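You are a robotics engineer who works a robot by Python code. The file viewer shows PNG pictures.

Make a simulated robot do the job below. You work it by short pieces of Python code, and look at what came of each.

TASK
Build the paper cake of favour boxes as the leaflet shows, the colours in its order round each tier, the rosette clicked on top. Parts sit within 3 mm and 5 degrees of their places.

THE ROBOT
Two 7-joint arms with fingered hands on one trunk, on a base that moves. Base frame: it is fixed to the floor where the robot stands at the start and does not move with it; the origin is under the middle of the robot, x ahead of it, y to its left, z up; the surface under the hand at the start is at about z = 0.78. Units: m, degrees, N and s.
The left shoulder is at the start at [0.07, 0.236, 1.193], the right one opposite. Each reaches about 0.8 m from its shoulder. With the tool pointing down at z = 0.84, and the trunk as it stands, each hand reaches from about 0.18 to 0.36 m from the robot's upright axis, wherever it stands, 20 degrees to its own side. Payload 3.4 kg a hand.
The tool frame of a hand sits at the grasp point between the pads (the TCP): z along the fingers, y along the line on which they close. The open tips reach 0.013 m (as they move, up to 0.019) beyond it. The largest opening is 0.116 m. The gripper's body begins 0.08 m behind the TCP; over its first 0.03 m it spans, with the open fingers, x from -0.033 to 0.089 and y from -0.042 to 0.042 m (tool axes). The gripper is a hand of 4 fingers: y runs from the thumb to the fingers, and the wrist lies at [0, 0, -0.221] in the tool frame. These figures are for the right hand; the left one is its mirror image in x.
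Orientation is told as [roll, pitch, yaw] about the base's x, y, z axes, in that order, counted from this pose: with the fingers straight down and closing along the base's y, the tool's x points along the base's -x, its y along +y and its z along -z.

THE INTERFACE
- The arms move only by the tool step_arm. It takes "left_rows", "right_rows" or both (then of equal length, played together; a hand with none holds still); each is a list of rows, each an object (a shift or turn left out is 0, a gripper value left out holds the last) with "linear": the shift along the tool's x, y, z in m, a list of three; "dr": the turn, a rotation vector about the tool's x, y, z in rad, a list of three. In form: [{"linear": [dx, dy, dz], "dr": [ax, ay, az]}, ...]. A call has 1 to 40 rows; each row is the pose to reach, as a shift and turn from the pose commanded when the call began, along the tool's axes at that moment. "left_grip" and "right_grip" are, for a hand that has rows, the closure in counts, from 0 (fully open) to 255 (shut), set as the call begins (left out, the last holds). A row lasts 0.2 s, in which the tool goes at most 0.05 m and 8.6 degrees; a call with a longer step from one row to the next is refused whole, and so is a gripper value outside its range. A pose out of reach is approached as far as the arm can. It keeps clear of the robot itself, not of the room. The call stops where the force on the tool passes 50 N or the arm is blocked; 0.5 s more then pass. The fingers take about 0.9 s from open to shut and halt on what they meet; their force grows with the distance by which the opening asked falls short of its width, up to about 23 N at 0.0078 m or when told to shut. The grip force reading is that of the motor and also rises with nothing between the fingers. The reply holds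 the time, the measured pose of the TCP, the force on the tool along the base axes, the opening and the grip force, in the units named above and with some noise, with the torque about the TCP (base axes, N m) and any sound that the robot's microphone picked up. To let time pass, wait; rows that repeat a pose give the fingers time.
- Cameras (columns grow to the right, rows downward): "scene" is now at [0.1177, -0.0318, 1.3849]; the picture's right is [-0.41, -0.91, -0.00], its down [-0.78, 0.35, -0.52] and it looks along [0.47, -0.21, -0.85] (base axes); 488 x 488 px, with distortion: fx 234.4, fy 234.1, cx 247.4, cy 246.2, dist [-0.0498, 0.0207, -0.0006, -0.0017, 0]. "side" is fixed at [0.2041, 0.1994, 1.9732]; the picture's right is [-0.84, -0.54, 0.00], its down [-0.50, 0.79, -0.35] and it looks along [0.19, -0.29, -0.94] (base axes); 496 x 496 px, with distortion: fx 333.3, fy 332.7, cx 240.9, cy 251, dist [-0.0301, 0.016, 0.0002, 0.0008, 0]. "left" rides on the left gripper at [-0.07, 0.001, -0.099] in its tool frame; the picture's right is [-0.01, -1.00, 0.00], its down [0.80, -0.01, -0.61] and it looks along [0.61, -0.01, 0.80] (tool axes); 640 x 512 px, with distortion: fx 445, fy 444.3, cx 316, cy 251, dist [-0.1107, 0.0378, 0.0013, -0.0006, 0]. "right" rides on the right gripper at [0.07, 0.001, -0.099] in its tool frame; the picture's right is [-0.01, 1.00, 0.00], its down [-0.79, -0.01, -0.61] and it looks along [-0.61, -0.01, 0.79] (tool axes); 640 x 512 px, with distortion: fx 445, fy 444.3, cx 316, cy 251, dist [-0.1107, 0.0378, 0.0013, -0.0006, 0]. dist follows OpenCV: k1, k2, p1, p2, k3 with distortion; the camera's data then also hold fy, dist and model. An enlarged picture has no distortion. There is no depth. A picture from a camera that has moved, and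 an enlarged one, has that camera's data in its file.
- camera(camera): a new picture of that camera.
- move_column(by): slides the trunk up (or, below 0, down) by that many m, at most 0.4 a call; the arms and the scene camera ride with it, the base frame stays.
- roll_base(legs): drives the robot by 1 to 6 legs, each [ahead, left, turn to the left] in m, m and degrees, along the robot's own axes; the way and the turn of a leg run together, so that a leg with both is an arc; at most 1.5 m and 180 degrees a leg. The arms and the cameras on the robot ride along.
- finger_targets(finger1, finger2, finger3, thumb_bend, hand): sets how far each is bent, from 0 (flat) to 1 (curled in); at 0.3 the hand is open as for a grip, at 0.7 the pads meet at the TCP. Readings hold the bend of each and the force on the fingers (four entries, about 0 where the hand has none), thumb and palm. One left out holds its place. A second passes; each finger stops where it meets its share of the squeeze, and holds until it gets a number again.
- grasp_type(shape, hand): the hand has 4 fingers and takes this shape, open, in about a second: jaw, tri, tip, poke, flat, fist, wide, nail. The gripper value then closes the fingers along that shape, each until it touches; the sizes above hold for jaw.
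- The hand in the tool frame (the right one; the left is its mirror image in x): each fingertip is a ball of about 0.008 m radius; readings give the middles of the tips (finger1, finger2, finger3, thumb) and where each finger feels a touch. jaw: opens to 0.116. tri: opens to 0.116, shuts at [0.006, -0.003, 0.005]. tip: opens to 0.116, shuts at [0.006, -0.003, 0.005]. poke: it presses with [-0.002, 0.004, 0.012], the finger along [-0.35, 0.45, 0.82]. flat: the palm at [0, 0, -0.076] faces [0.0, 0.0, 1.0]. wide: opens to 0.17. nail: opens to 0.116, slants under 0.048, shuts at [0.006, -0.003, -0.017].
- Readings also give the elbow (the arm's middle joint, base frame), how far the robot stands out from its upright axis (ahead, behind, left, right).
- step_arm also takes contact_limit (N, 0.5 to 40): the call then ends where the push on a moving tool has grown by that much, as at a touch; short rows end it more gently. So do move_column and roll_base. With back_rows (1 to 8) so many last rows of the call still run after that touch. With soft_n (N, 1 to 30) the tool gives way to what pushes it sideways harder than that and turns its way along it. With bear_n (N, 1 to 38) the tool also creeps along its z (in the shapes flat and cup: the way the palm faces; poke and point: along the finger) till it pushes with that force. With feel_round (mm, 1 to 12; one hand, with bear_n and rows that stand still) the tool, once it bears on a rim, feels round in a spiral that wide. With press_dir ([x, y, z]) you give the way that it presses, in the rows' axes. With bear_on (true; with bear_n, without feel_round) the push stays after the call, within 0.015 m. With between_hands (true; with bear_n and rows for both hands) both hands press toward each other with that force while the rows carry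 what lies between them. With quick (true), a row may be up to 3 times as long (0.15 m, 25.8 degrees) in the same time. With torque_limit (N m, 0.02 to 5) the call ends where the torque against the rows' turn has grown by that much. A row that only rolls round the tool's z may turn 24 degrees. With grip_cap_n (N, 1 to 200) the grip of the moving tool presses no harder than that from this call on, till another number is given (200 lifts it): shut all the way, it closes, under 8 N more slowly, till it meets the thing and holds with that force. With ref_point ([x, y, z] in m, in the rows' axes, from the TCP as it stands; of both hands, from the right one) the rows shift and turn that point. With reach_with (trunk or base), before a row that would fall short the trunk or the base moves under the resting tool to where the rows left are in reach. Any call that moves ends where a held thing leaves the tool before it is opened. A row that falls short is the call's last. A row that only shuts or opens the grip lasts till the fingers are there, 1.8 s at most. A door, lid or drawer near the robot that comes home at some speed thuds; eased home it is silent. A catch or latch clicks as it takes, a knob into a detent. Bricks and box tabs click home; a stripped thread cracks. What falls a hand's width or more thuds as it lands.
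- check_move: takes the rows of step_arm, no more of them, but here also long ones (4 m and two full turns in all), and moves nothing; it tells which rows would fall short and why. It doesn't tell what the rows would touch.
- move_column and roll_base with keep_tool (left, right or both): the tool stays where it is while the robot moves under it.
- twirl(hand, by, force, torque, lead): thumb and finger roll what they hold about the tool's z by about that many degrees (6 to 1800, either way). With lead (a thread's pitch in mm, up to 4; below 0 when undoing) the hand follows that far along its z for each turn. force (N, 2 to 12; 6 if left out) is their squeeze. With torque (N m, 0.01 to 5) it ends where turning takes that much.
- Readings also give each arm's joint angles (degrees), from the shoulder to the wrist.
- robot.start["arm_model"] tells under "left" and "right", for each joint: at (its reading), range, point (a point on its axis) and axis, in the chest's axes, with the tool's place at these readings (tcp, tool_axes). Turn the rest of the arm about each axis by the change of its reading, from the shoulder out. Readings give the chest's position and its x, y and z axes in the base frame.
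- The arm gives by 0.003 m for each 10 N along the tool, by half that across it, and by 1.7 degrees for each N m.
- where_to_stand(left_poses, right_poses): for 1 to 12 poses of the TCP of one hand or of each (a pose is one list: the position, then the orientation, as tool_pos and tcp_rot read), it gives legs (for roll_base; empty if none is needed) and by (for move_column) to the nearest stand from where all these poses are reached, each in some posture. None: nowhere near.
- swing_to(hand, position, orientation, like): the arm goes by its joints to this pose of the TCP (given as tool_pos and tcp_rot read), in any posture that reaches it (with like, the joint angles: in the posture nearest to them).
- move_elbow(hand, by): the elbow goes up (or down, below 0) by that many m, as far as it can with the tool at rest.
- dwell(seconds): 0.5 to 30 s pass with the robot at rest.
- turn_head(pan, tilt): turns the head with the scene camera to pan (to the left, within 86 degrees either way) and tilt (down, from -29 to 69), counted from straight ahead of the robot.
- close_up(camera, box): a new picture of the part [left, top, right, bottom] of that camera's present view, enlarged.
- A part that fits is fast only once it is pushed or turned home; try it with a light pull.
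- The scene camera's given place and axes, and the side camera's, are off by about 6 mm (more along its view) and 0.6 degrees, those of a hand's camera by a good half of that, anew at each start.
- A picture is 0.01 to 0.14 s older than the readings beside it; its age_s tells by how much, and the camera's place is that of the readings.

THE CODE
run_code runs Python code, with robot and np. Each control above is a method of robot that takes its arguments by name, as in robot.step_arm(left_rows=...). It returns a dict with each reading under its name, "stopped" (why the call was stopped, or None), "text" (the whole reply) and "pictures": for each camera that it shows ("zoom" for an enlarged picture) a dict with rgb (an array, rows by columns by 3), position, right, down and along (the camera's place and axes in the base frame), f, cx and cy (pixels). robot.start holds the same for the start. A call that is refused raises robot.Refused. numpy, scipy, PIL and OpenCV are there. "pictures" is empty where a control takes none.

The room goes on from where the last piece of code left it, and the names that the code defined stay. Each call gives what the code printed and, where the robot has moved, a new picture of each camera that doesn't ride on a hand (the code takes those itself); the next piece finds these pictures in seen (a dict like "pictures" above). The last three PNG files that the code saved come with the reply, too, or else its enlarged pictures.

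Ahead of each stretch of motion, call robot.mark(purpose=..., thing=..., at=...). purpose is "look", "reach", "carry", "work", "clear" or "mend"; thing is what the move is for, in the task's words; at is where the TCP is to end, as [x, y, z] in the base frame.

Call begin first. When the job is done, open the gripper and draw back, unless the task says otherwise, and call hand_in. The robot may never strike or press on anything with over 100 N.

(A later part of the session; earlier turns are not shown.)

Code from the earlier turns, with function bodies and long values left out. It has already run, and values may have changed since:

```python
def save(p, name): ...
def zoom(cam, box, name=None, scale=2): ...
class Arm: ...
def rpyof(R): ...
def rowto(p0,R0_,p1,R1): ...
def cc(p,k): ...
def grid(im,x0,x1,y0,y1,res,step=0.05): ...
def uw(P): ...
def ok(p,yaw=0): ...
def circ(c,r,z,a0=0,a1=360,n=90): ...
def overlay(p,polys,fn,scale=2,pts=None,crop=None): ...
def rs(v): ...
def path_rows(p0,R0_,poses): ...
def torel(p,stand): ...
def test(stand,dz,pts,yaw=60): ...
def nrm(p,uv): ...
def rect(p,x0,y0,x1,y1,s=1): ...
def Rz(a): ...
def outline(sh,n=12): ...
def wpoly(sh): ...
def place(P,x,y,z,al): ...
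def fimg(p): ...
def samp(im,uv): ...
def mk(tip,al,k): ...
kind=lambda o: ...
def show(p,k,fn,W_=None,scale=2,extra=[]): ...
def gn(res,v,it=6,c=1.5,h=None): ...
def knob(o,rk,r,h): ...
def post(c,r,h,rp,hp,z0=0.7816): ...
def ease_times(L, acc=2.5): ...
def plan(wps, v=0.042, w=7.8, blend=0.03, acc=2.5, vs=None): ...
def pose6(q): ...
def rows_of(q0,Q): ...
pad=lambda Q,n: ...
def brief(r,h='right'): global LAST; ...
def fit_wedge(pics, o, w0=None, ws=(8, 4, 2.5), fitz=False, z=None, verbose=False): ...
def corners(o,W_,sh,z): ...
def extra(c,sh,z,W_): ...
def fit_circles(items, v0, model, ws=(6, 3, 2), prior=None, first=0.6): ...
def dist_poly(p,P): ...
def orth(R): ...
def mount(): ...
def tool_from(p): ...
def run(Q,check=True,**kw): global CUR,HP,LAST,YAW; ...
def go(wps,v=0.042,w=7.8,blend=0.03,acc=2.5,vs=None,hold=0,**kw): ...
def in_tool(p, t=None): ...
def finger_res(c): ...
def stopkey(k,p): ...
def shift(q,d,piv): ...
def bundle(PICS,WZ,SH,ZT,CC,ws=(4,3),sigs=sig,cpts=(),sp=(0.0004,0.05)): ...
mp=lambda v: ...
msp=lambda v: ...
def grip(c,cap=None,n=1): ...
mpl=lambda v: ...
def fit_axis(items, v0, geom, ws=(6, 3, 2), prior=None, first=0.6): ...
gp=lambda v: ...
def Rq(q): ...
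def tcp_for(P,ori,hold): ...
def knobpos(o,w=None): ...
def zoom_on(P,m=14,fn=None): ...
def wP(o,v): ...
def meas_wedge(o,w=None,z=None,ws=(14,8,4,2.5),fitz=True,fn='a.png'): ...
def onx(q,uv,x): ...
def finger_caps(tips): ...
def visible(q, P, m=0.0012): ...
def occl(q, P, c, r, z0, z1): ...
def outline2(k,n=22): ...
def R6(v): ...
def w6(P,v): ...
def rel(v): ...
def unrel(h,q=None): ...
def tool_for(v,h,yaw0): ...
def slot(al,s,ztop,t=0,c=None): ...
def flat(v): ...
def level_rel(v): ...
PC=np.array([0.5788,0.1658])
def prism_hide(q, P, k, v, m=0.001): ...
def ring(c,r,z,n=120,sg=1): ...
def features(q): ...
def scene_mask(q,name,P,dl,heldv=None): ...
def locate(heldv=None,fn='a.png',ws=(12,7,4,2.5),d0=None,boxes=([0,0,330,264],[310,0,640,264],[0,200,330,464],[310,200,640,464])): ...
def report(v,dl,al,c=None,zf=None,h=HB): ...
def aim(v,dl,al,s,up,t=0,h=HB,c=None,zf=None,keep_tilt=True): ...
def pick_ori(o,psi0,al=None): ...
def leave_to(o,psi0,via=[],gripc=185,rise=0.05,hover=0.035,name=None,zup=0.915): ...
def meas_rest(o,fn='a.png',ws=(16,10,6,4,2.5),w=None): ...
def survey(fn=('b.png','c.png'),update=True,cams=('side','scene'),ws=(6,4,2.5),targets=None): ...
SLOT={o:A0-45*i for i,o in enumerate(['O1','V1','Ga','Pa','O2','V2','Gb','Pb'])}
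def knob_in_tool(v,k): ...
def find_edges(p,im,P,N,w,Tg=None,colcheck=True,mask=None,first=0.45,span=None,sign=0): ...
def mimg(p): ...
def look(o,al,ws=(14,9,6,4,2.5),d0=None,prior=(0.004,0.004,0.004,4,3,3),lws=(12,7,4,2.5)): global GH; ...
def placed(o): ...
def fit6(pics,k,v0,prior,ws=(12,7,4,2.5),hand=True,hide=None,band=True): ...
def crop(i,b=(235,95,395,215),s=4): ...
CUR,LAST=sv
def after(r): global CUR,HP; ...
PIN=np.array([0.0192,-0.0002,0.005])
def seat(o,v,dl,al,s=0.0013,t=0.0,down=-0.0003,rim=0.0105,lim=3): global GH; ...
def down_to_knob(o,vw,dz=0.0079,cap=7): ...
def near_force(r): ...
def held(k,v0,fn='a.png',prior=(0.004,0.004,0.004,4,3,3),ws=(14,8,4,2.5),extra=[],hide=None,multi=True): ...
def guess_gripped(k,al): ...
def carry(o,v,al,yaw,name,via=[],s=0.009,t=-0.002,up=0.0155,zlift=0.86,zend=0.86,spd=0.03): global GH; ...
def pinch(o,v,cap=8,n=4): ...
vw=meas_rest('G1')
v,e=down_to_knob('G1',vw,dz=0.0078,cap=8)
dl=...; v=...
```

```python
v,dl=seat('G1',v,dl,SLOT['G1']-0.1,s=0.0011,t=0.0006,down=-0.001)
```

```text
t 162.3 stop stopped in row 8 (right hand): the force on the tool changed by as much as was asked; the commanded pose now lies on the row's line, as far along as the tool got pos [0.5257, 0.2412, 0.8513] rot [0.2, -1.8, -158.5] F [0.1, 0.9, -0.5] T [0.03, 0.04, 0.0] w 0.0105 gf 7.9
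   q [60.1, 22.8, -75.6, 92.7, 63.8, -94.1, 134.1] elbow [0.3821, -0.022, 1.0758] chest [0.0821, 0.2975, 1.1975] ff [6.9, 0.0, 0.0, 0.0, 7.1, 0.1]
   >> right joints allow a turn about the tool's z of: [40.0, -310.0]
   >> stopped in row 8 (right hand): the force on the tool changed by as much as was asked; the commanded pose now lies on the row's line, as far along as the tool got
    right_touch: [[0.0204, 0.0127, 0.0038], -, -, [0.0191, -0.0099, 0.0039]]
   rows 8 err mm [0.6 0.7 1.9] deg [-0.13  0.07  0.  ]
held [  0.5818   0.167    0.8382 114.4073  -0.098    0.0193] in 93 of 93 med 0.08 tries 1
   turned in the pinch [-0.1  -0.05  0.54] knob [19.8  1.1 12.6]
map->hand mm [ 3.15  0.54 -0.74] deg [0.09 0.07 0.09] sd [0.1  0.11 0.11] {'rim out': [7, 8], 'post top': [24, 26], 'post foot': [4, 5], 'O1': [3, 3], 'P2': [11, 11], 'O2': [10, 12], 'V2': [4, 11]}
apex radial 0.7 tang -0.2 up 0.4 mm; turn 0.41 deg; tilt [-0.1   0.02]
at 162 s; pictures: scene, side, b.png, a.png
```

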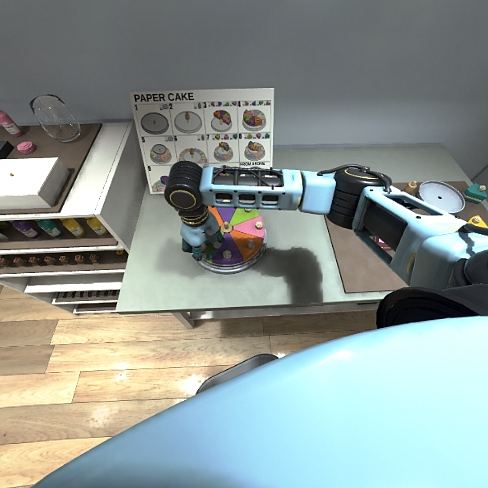

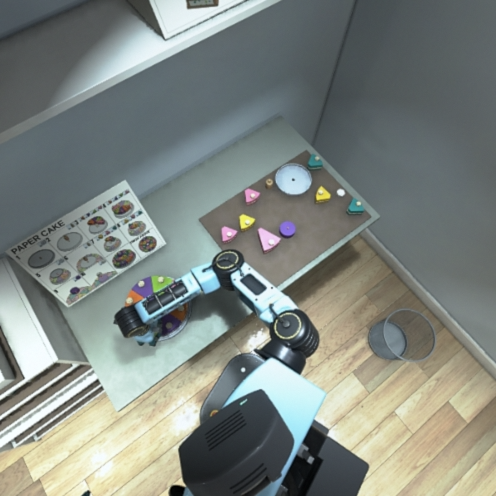

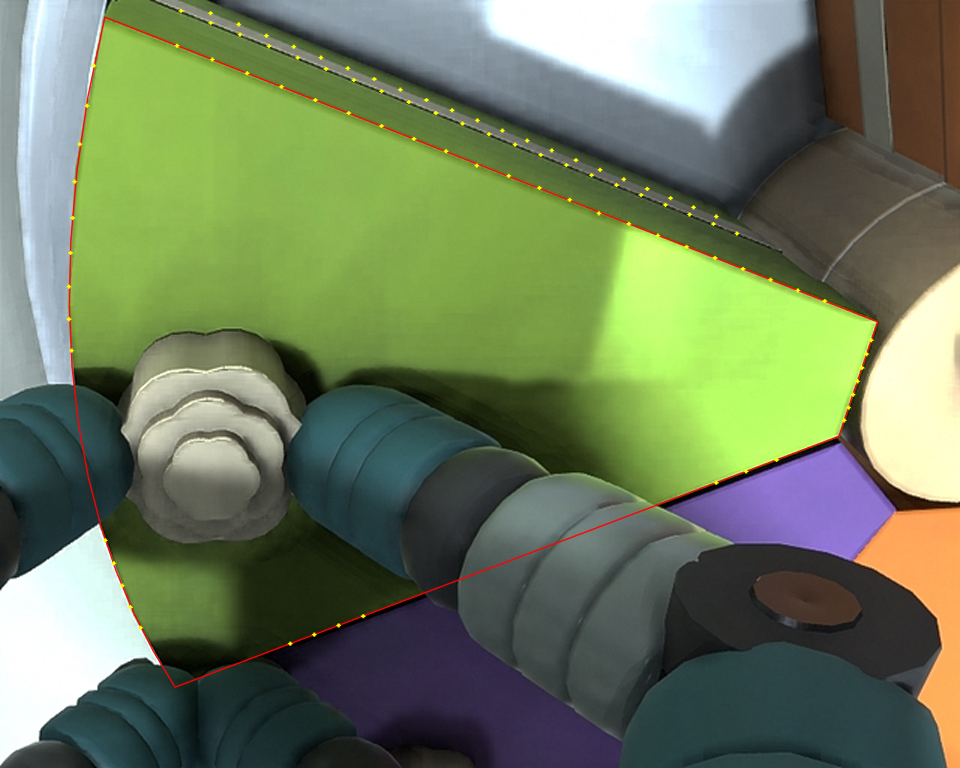

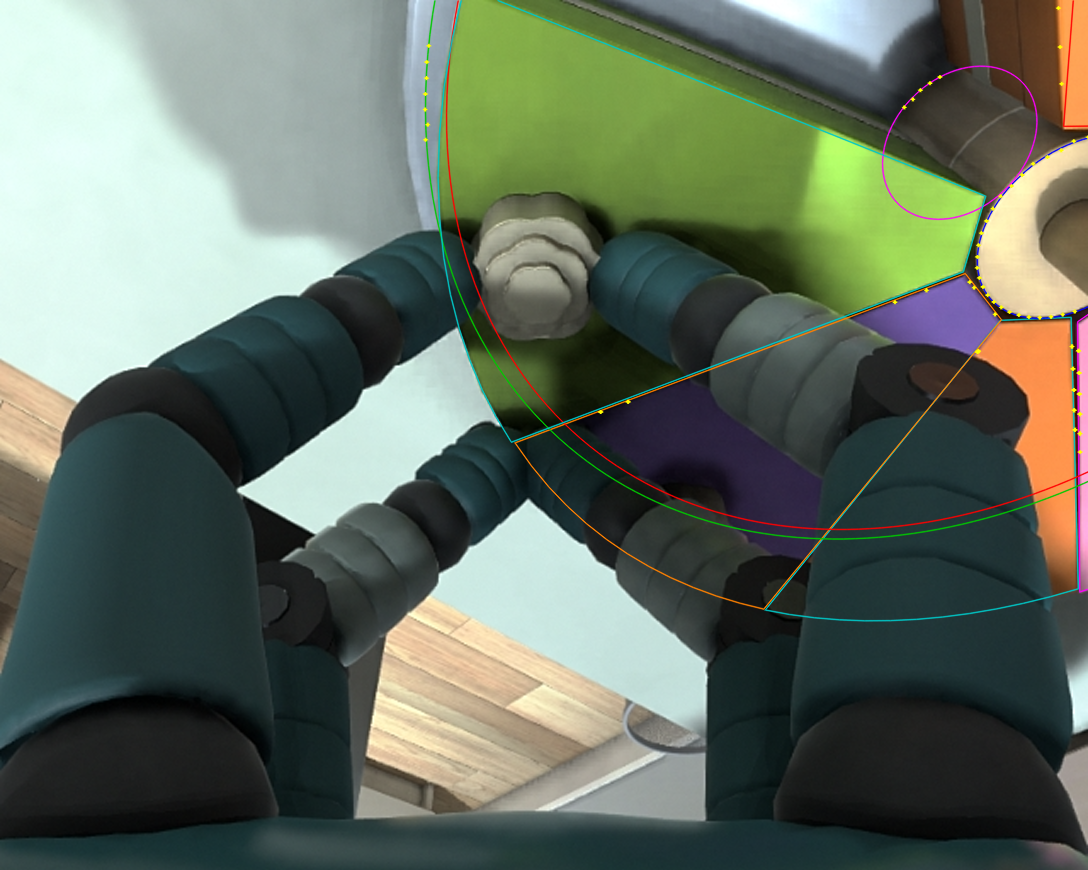

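```python
kn=np.r_[PC+0.0983*np.array([np.cos(np.radians(69.1)),np.sin(np.radians(69.1))]),0.865]
for yaw in (-201,-206,-211,-215):
    tg=tcp_for(kn,[yaw,0,-2],PIN); Q=plan([CUR,tg]); c=robot.check_move(right_rows=rows_of(CUR,Q)); print(yaw,tg[:3],c['text'][:300])
print(robot.start['arm_model']['right'].keys() if isinstance(robot.start['arm_model']['right'],dict) else '')
print([j['range'] for j in robot.start['arm_model']['right']['joints']] if 'joints' in robot.start['arm_model']['right'] else robot.start['arm_model']['right'])
```

```text
-201 [0.596  0.2643 0.8707] every row is in reach
right fingertips at the last pose, as now bent (base frame): [[0.606, 0.241, 0.866], [0.575, 0.266, 0.868], [0.579, 0.277, 0.868], [0.617, 0.27, 0.866]]
-206 [0.5967 0.2658 0.8707] every row is in reach
right fingertips at the last pose, as now bent (base frame): [[0.605, 0.241, 0.866], [0.576, 0.269, 0.868], [0.581, 0.28, 0.868], [0.619, 0.27, 0.866]]
-211 [0.5975 0.2673 0.8707] every row is in reach
right fingertips at the last pose, as now bent (base frame): [[0.603, 0.242, 0.866], [0.577, 0.272, 0.868], [0.583, 0.282, 0.868], [0.62, 0.269, 0.866]]
-215 [0.5982 0.2684 0.8707] every row is in reach
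right fingertips at the last pose, as now bent (base frame): [[0.602, 0.243, 0.866], [0.578, 0.274, 0.868], [0.585, 0.284, 0.868], [0.621, 0.269, 0.866]]
dict_keys(['at', 'range', 'point', 'axis', 'slides', 'tcp', 'tool_axes'])
{'at': [63.47, 112.92, -40.75, 133.48, 114.43, -100.18, -62.85], 'range': [[-66.0, 170.0], [-23.0, 147.0], [-147.0, 147.0], [2.0, 144.0], [-164.0, 164.0], [-115.0, 115.0], [-172.0, 172.0]], 'point': [[0.0677, -0.1672, 0.0005], [0.0677, -0.2341, 0.0006], [0.0391, -0.3096, 0.015], [-0.0026, -0.4932, 0.0602], [0.0925, -0.4737, 0.0893], [0.2731, -0.3809, 0.126], [0.2733, -0.381, 0.071]], 'axis': [[0.0, -1.0, 0.0017], [-0.4449, -0.0015, -0.8956], [-0.3488, -0.9207, 0.1748], [-0.3343, 0.2965, 0.8946], [0.8753, 0.4495, 0.1781], [0.4563, -0.8898, 0.0033], [0.0028, -0.0023, -1.0]], 'slides': [False, False, False, False, False, False, False], 'tcp': [0.2737, -0.3814, -0.0954], 'tool_axes': [[-1.0, 0.0001, -0.0028], [0.0001, 1.0, -0.0023], [0.0028, -0.0023, -1.0]]}
at 162 s; pictures: scene, side
```

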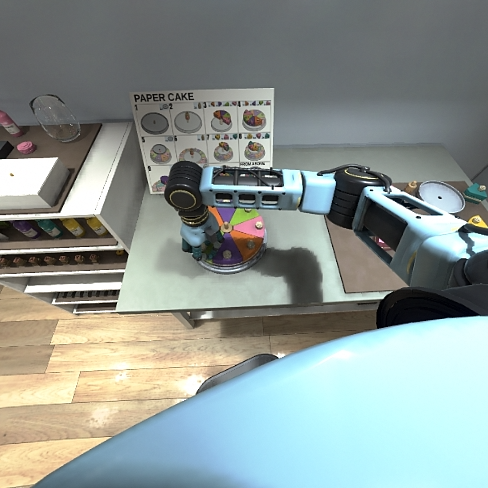

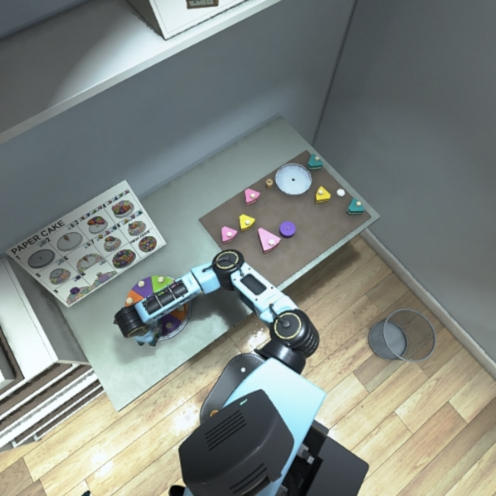

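```python
placed('G1')
r=leave_to('P1',-111,name='large pink wedge',zup=0.92)
vw=meas_rest('P1')
_=survey(fn=('b.png',None))
```

```text
t 168.6 stop None pos [0.35, -0.2655, 0.8728] rot [0.2, -2.2, -111.2] F [-0.1, 0.6, 0.3] T [0.02, 0.01, -0.03] w 0.0316 gf 0.1
   q [48.7, 111.7, -80.0, 107.1, 93.8, -58.9, 17.5] elbow [0.0978, -0.2038, 1.2506] chest [0.0805, 0.2946, 1.1982] ff [0.1, 0.1, 0.0, 0.0, 0.0, 0.0]
   >> right joints allow a turn about the tool's z of: [150.0, -190.0]
   rows 21 err mm [-3.1 -0.1  2.6] deg [-0.03  0.07 -0.11]
held [  0.4461  -0.2804   0.8315 158.916   -0.0192   0.0173] in 59 of 59 med 0.11 tries 10
   from map mm [1.8 0.1 1.4] deg 0.06
side plate shift mm [-0.4   0.16] in 84 of 140
   O1 radial 1.3 tang 0.7 (knob -0.0) turn -0.48 in 107 of 107
   V1 radial 1.9 tang 0.2 (knob 0.3) turn 0.10 in 63 of 68
   G2 radial 0.1 tang 0.3 (knob 0.2) turn -0.06 in 63 of 63
   P2 radial 2.2 tang 0.1 (knob 0.3) turn 0.14 in 73 of 73
   O2 radial 0.5 tang -0.2 (knob 0.8) turn 0.61 in 115 of 115
   V2 radial 0.2 tang 0.6 (knob 0.7) turn 0.04 in 115 of 117
   G1 radial 0.4 tang 0.2 (knob 0.2) turn 0.01 in 80 of 80
scene plate shift mm [0.32 0.54] in 138 of 158
   O1 radial 1.2 tang 0.7 (knob -0.1) turn -0.45 in 100 of 100
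   V1 radial 1.8 tang 0.0 (knob 0.1) turn 0.07 in 56 of 59
   G2 radial 0.2 tang 0.1 (knob -0.1) turn -0.13 in 59 of 59
   P2 radial 2.4 tang -0.0 (knob 0.2) turn 0.15 in 73 of 73
   O2 radial 0.9 tang -0.1 (knob 0.9) turn 0.61 in 117 of 117
   V2 radial 0.4 tang 0.6 (knob 0.7) turn 0.07 in 117 of 117
   G1 radial 0.3 tang 0.5 (knob 0.3) turn -0.12 in 107 of 107
at 169 s; pictures: scene, side, a.png, b.png
```

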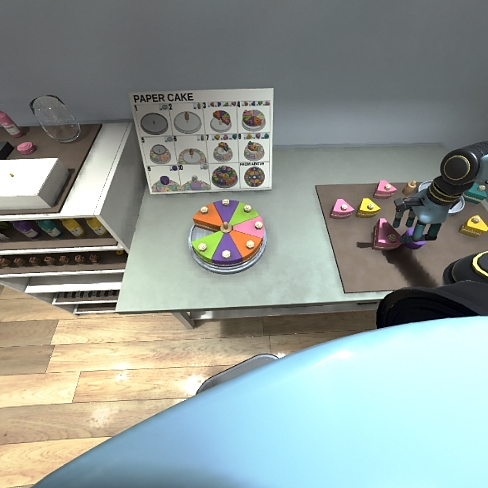

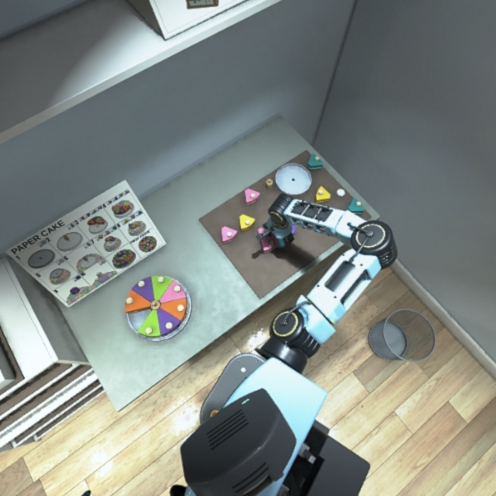

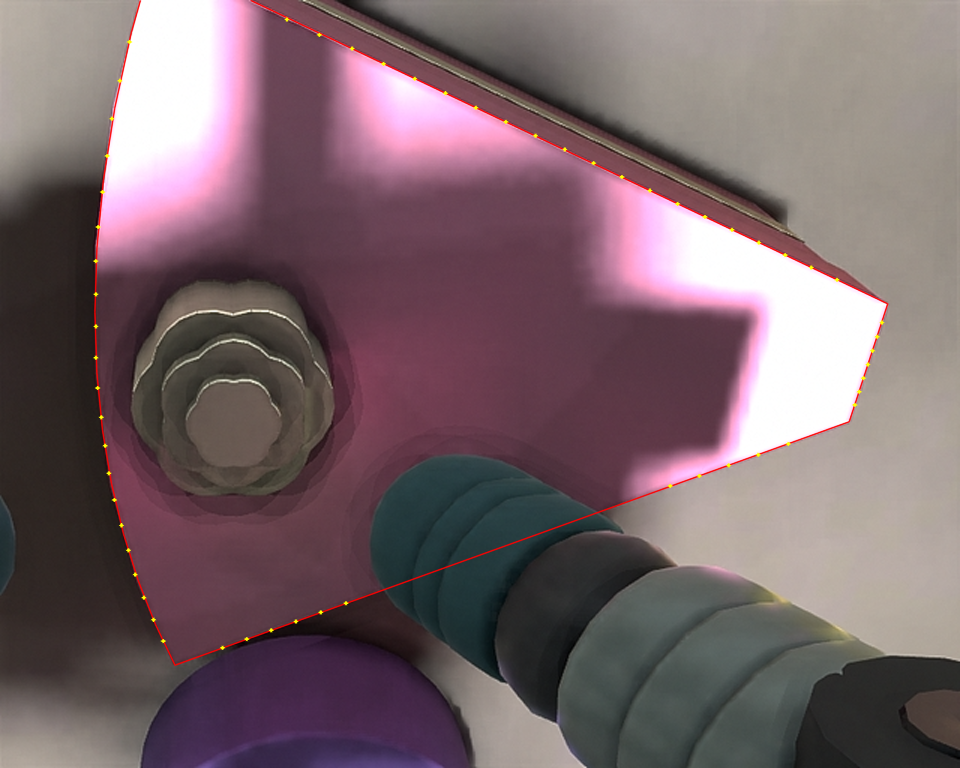

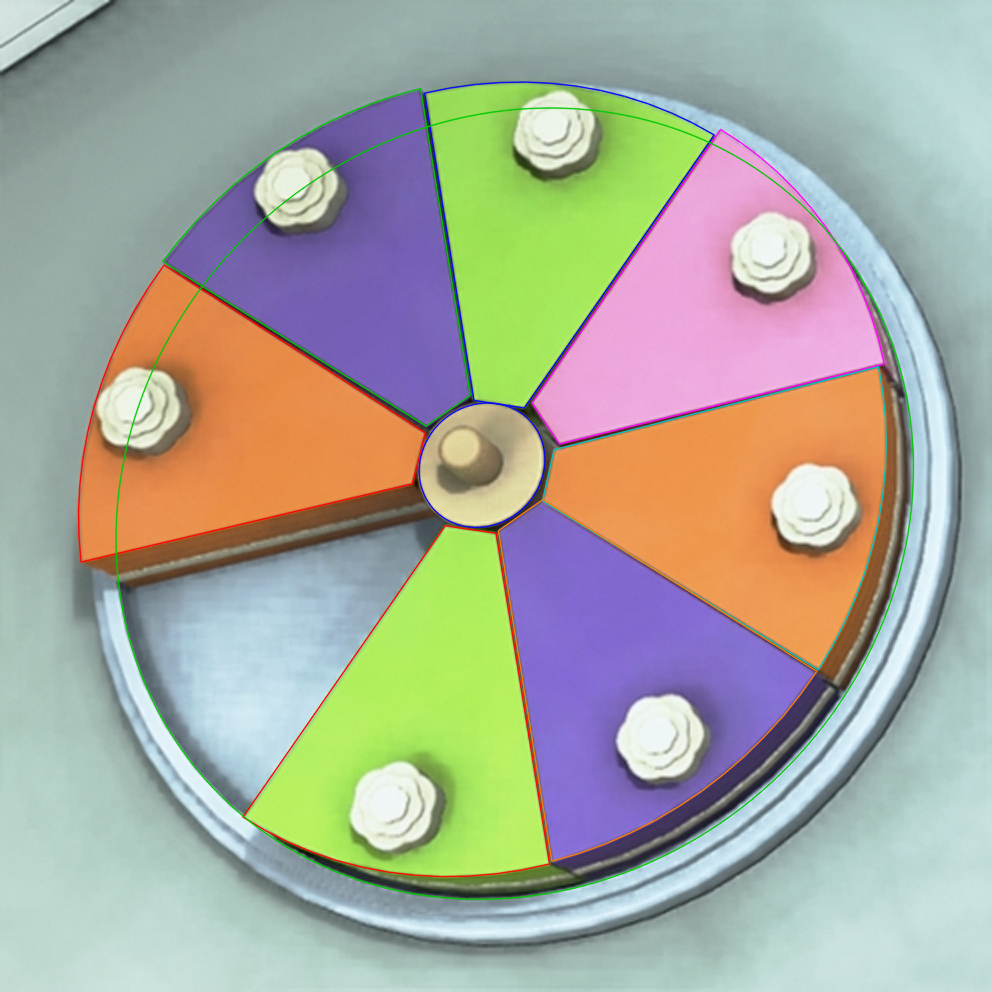

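```python
RBP=[cc(zoom('right',[190,230,450,438]),'right')]; save(RBP[0],'c.png')
v,e=down_to_knob('P1',vw,dz=0.0076,cap=8)
RBP.append(cc(zoom('right',[190,280,450,488]),'right')); save(RBP[1],'b.png')
if abs(e[0])<0.0008 and abs(e[1])<0.002 and e[2]<0.0088: v,r=pinch('P1',v)
```

```text
t 169.8 stop None pos [0.3553, -0.2648, 0.8457] rot [-0.1, -2.1, -111.2] F [1.2, 0.3, 1.5] T [0.03, -0.07, 0.0] w 0.0316 gf 0.0
   q [47.1, 107.7, -82.1, 104.1, 92.3, -55.6, 18.5] elbow [0.11, -0.2123, 1.2385] chest [0.0806, 0.2946, 1.1982] ff [1.4, 0.1, 0.0, 0.0, 0.0, 0.0]
   >> right joints allow a turn about the tool's z of: [150.0, -190.0]
    right_touch: [[0.0228, 0.026, 0.014], -, -, -]
   rows 5 err mm [-1.3 -0.2 -0.3] deg [-0.25 -0.06 -0.06]
held [  0.4447  -0.2812   0.8305 158.831   -0.0361   0.037 ] in 89 of 92 med 0.11 tries 1
   tips from knob foot mm (across, along, up) [-0.4 -0.1  8.2]
t 171.7 stop None pos [0.3554, -0.2646, 0.8452] rot [0.0, -2.1, -111.2] F [1.0, -0.8, 0.2] T [-0.02, -0.05, -0.03] w 0.015 gf 8.0
   q [47.1, 107.6, -82.1, 104.1, 92.3, -55.5, 18.5] elbow [0.11, -0.2123, 1.2385] chest [0.0806, 0.2947, 1.1981] ff [2.7, 0.0, 0.0, 0.0, 1.6, 0.1]
   >> right joints allow a turn about the tool's z of: [150.0, -190.0]
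    right_touch: [[0.0198, 0.0112, 0.0082], -, -, [0.0185, -0.0125, 0.0041]]
   tips [[0.0187, 0.0155, 0.0042], [-0.0182, 0.0054, 0.0041], [-0.0192, -0.0082, 0.0039], [0.0195, -0.0194, 0.004]]
t 172.5 stop None pos [0.3543, -0.2658, 0.8436] rot [-0.1, -2.1, -111.2] F [0.4, -0.9, 0.8] T [0.03, 0.02, 0.01] w 0.015 gf 3.1
   q [47.1, 107.6, -82.1, 104.1, 92.2, -55.5, 18.5] elbow [0.11, -0.2123, 1.2385] chest [0.0805, 0.2947, 1.1982] ff [4.5, 0.0, 0.0, 0.0, 3.0, 0.0]
   >> right joints allow a turn about the tool's z of: [150.0, -190.0]
    right_touch: [[0.0191, 0.0101, 0.0062], -, -, [0.0176, -0.0133, 0.0031]]
   tips [[0.0186, 0.0137, 0.0038], [-0.0189, 0.0039, 0.0041], [-0.0192, -0.0082, 0.0039], [0.0191, -0.0187, 0.0043]]
held [  0.4432  -0.2789   0.8299 159.359   -0.0383  -0.0087] in 81 of 81 med 0.14 tries 1
knob in tool [18.8 -2.2 12.5] 3.0
at 173 s; pictures: scene, side, c.png, b.png, a.png
```

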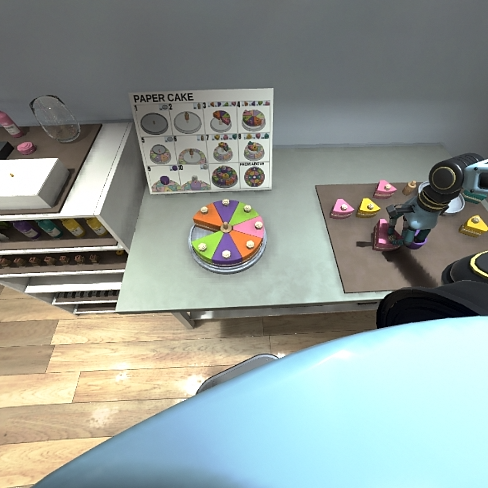

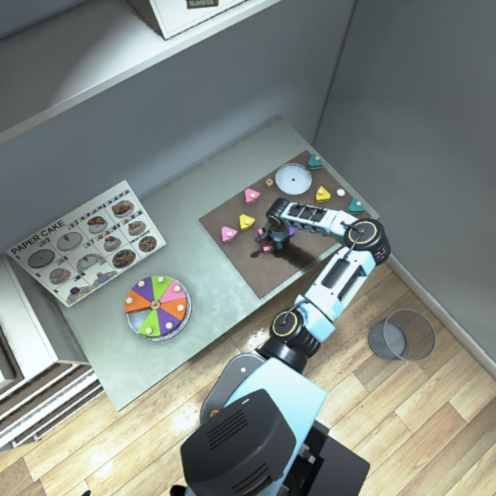

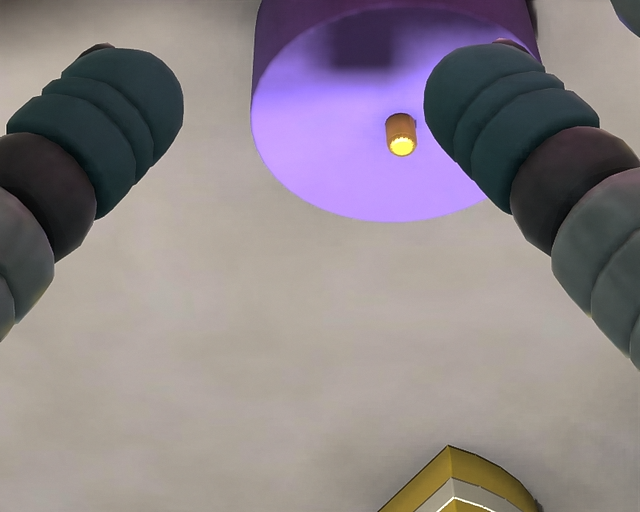

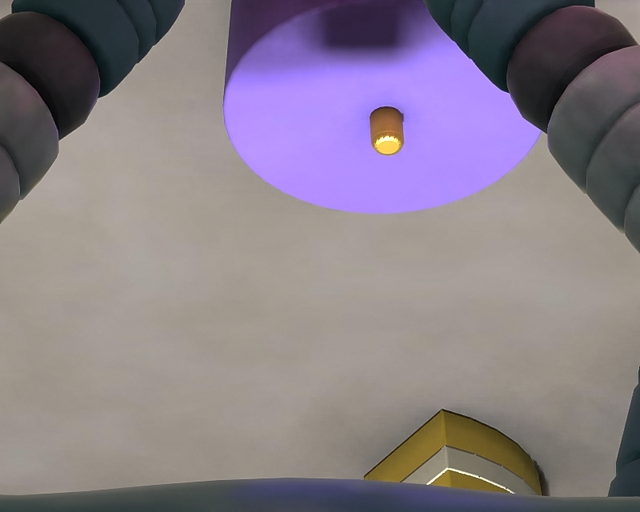

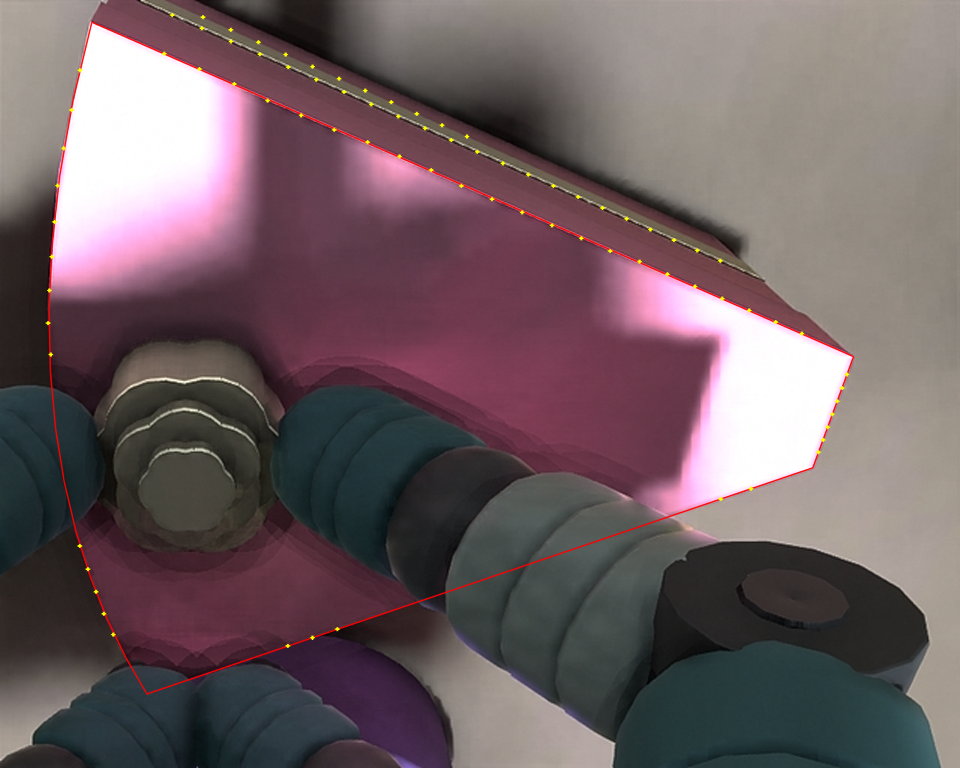

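```python
r=grip(255,9,2); print(near_force(r))
v=held('B',guess_gripped('B',v[3]),'a.png',ws=(10,6,4,2.5),prior=(0.003,0.003,0.002,2,0.12,0.12)); print('knob in tool',np.round(knob_in_tool(v,'B')*1000,1))
```

```text
t 173.0 stop None pos [0.3544, -0.2658, 0.8436] rot [0.0, -2.1, -111.2] F [-0.5, -0.3, 0.6] T [0.02, -0.03, 0.02] w 0.0151 gf 4.2
   q [47.1, 107.6, -82.1, 104.1, 92.3, -55.5, 18.5] elbow [0.11, -0.2123, 1.2385] chest [0.0805, 0.2947, 1.1982] ff [4.5, 0.0, 0.0, 0.0, 2.7, 0.0]
   >> right joints allow a turn about the tool's z of: [150.0, -190.0]
    right_touch: [[0.0205, 0.0104, 0.0067], -, -, [0.0183, -0.013, 0.0039]]
   tips [[0.0186, 0.0137, 0.0038], [-0.0189, 0.0039, 0.0041], [-0.0192, -0.0082, 0.0039], [0.0191, -0.0187, 0.0043]]
2.7
held [  0.4433  -0.2789   0.83   159.3575  -0.0309   0.0103] in 89 of 90 med 0.08 tries 1
knob in tool [18.7 -2.3 12.6]
at 173 s; pictures: scene, side, a.png
```

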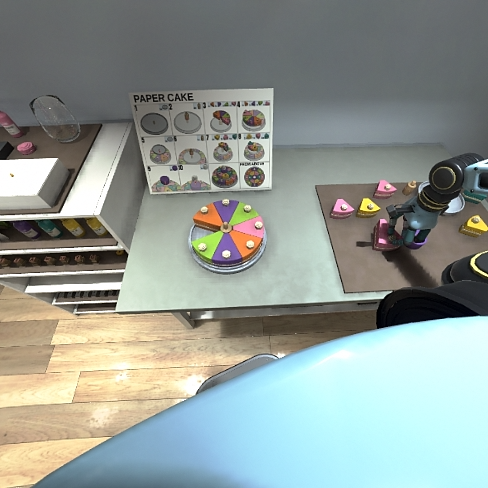

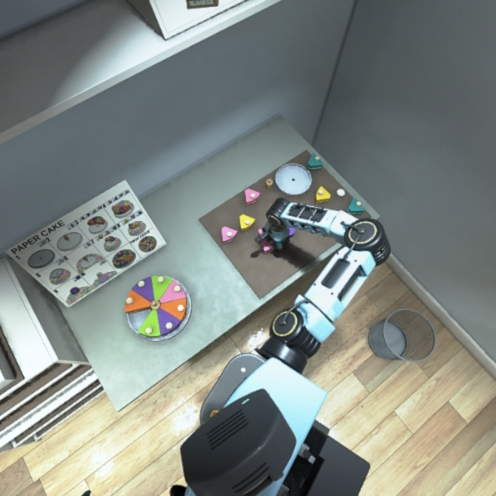

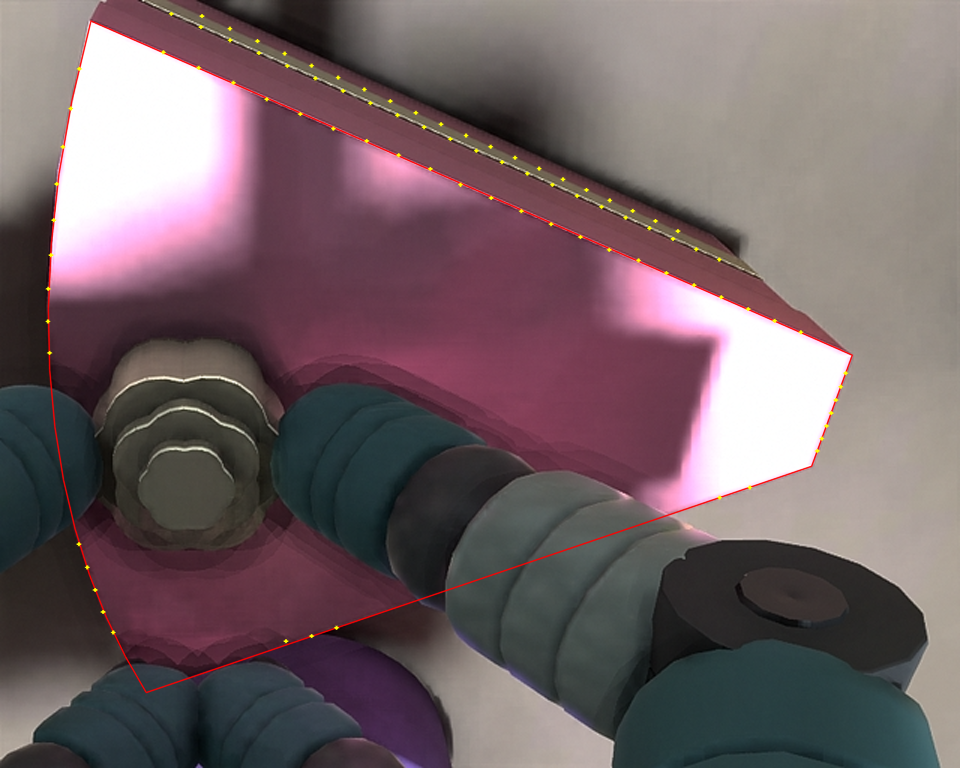

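```python
r=grip(245,8,3); print(near_force(r))
v=held('B',guess_gripped('B',v[3]),'a.png',ws=(10,6,4,2.5),prior=(0.003,0.003,0.002,2,0.12,0.12)); print('knob in tool',np.round(knob_in_tool(v,'B')*1000,1))
```

```text
t 173.8 stop None pos [0.3544, -0.2658, 0.8436] rot [0.0, -2.1, -111.2] F [-0.2, 0.1, 0.4] T [0.03, -0.06, 0.0] w 0.015 gf 3.4
   q [47.1, 107.6, -82.1, 104.1, 92.3, -55.5, 18.5] elbow [0.11, -0.2123, 1.2385] chest [0.0806, 0.2947, 1.1982] ff [4.5, 0.1, 0.0, 0.0, 2.7, 0.0]
   >> right joints allow a turn about the tool's z of: [150.0, -190.0]
    right_touch: [[0.0202, 0.0101, 0.0068], -, -, [0.0178, -0.0128, 0.0033]]
   tips [[0.0186, 0.0137, 0.0038], [-0.0189, 0.0039, 0.0041], [-0.0192, -0.0082, 0.0039], [0.0191, -0.0187, 0.0043]]
2.7
held [  0.4432  -0.279    0.8299 159.3475  -0.0328  -0.0016] in 90 of 91 med 0.09 tries 1
knob in tool [18.7 -2.3 12.6]
at 174 s; pictures: scene, side, a.png
```

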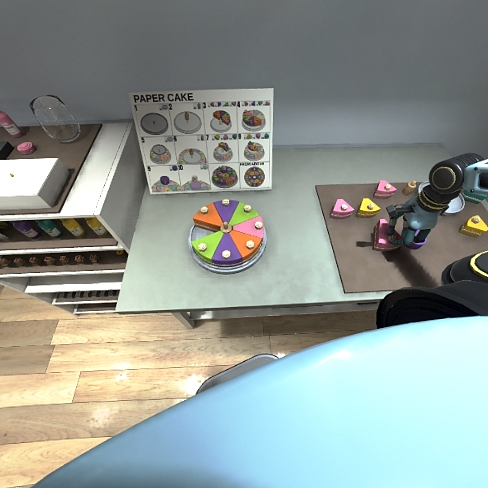

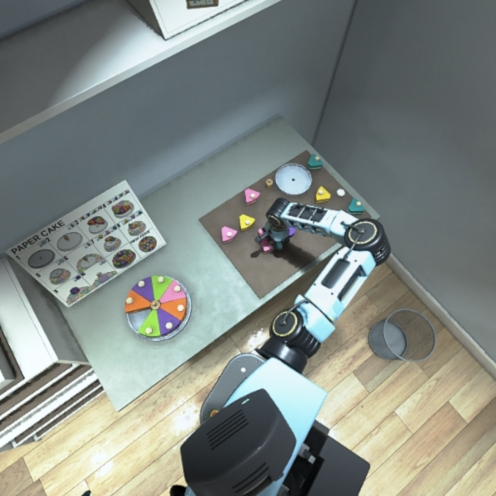

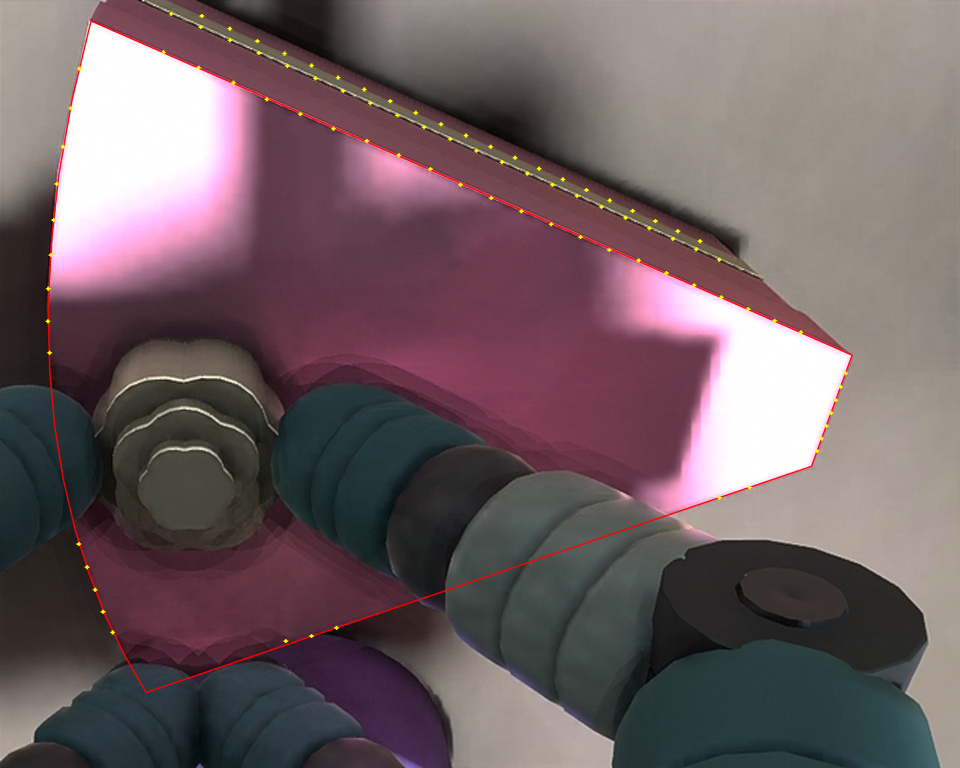

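```python
v,dl=carry('P1',v,SLOT['P1'],-201,'large pink wedge',zlift=0.864,zend=0.878,s=0.022,up=0.019,t=0.0,spd=0.026)
```

```text
t 181.7 stop None pos [0.6023, 0.2726, 0.8722] rot [-0.2, -2.1, 158.8] F [0.9, 0.2, -0.1] T [0.0, 0.0, 0.02] w 0.0137 gf 3.7
   q [64.6, 8.8, -69.8, 66.6, 62.8, -93.8, 163.7] elbow [0.4028, 0.0438, 1.0912] chest [0.0828, 0.2966, 1.199] ff [2.9, 0.0, 0.0, 0.0, 2.8, 0.0]
   >> right joints allow a turn about the tool's z of: [10.0, -340.0]
    right_touch: [[0.0182, 0.0096, 0.0046], -, -, [0.0168, -0.013, 0.0036]]
   rows 34 err mm [ 0.3 -0.   1. ] deg [ 0.22 -0.22  0.12]
held [ 0.5915  0.1853  0.8553 71.5859 -0.1565 -1.5434] in 90 of 90 med 0.05 tries 1
   turned in the pinch [-0.   -1.33  2.27] knob [18.2 -2.7 13.1]
map->hand mm [ 1.97  0.34 -0.82] deg [ 0.03 -0.05  0.03] sd [0.11 0.12 0.18] {'post top': [9, 24], 'post foot': [3, 3], 'O1': [14, 22], 'O2': [18, 18], 'V2': [20, 20], 'G1': [9, 10]}
apex radial 21.7 tang -3.2 up 17.5 mm; turn 2.49 deg; tilt [-0.16 -1.54]
at 182 s; pictures: scene, side, b.png, a.png
```

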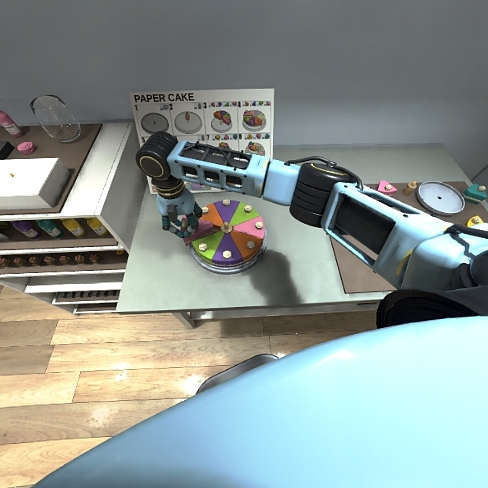

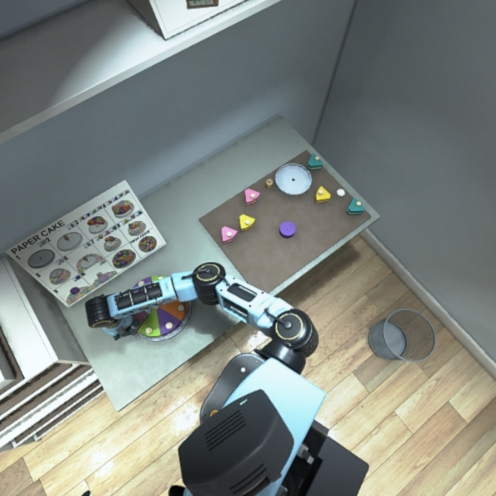

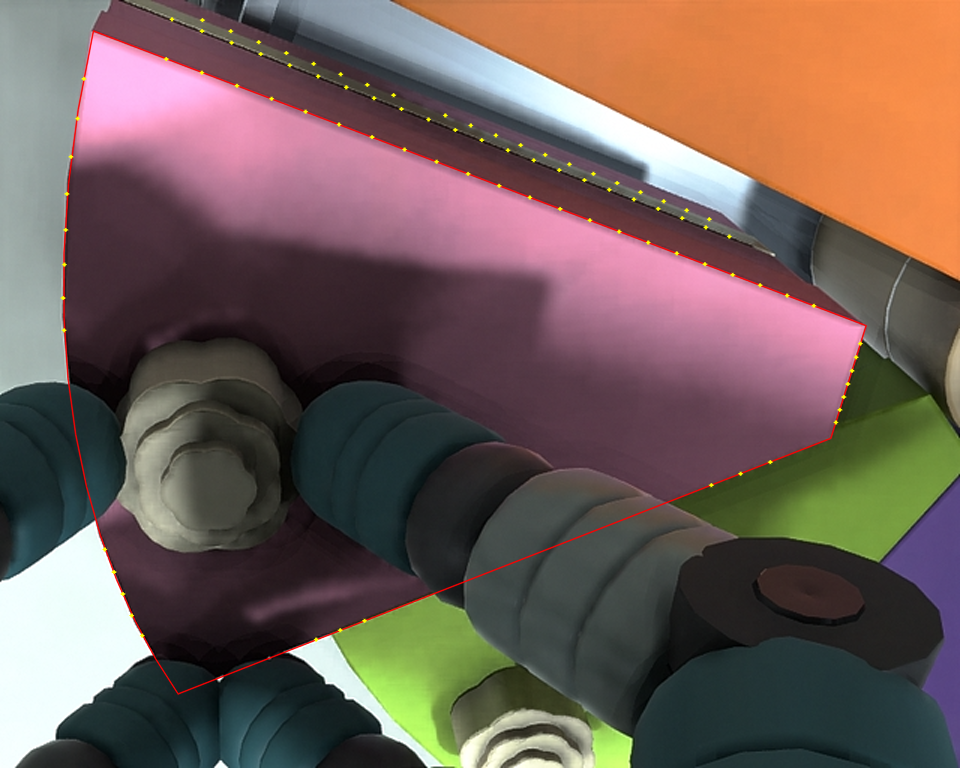

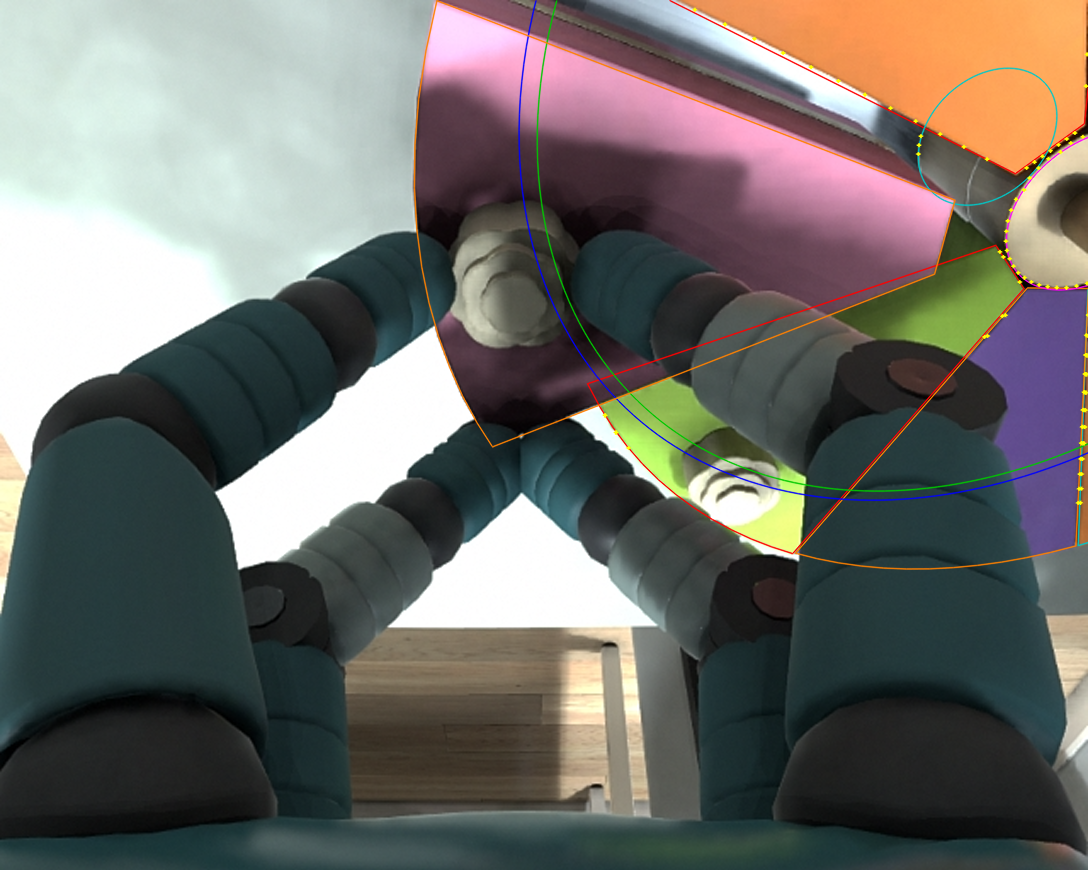

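```python
GH=rel(v); a=aim(v,dl,SLOT['P1']-0.2,0.005,0.0115,0.0005,keep_tilt=False)
r=run(plan([CUR,a],v=0.005,w=1.2,acc=1),contact_limit=3)
v,dl=look('P1',SLOT['P1'],ws=(5,3,2),d0=dl,prior=(0.001,0.001,0.001,1,0.5,0.5),lws=(8,4,2.5,2))
```

```text
t 183.2 stop None pos [0.5967, 0.2569, 0.8639] rot [1.5, -2.2, 155.8] F [0.7, -0.8, 0.0] T [0.03, 0.02, 0.02] w 0.0137 gf 3.7
   q [63.5, 10.5, -69.9, 68.0, 62.2, -94.7, 166.2] elbow [0.3965, 0.0346, 1.0844] chest [0.0828, 0.2966, 1.199] ff [2.9, 0.1, 0.0, 0.0, 2.8, 0.0]
   >> right joints allow a turn about the tool's z of: [10.0, -340.0]
    right_touch: [[0.0184, 0.0078, 0.0037], -, -, [0.0168, -0.0126, 0.0035]]
   rows 5 err mm [ 0.2 -1.1  0.2] deg [-0.24  0.22 -0.15]
held [ 0.5819  0.1699  0.8497 68.6831  0.2342  0.156 ] in 47 of 48 med 0.1 tries 10
   turned in the pinch [ 0.07 -0.06  0.02] knob [18.2 -2.7 13.1]
map->hand mm [-0.16 -1.55 -2.93] deg [ 0.02 -0.06 -0.03] sd [0.18 0.13 0.28] {'post top': [16, 22], 'peg': [9, 10], 'O1': [23, 23], 'V1': [8, 10], 'O2': [10, 10], 'V2': [12, 12]}
apex radial 6.5 tang -1.0 up 14.0 mm; turn -0.42 deg; tilt [0.23 0.16]
at 183 s; pictures: scene, side, b.png, a.png
```

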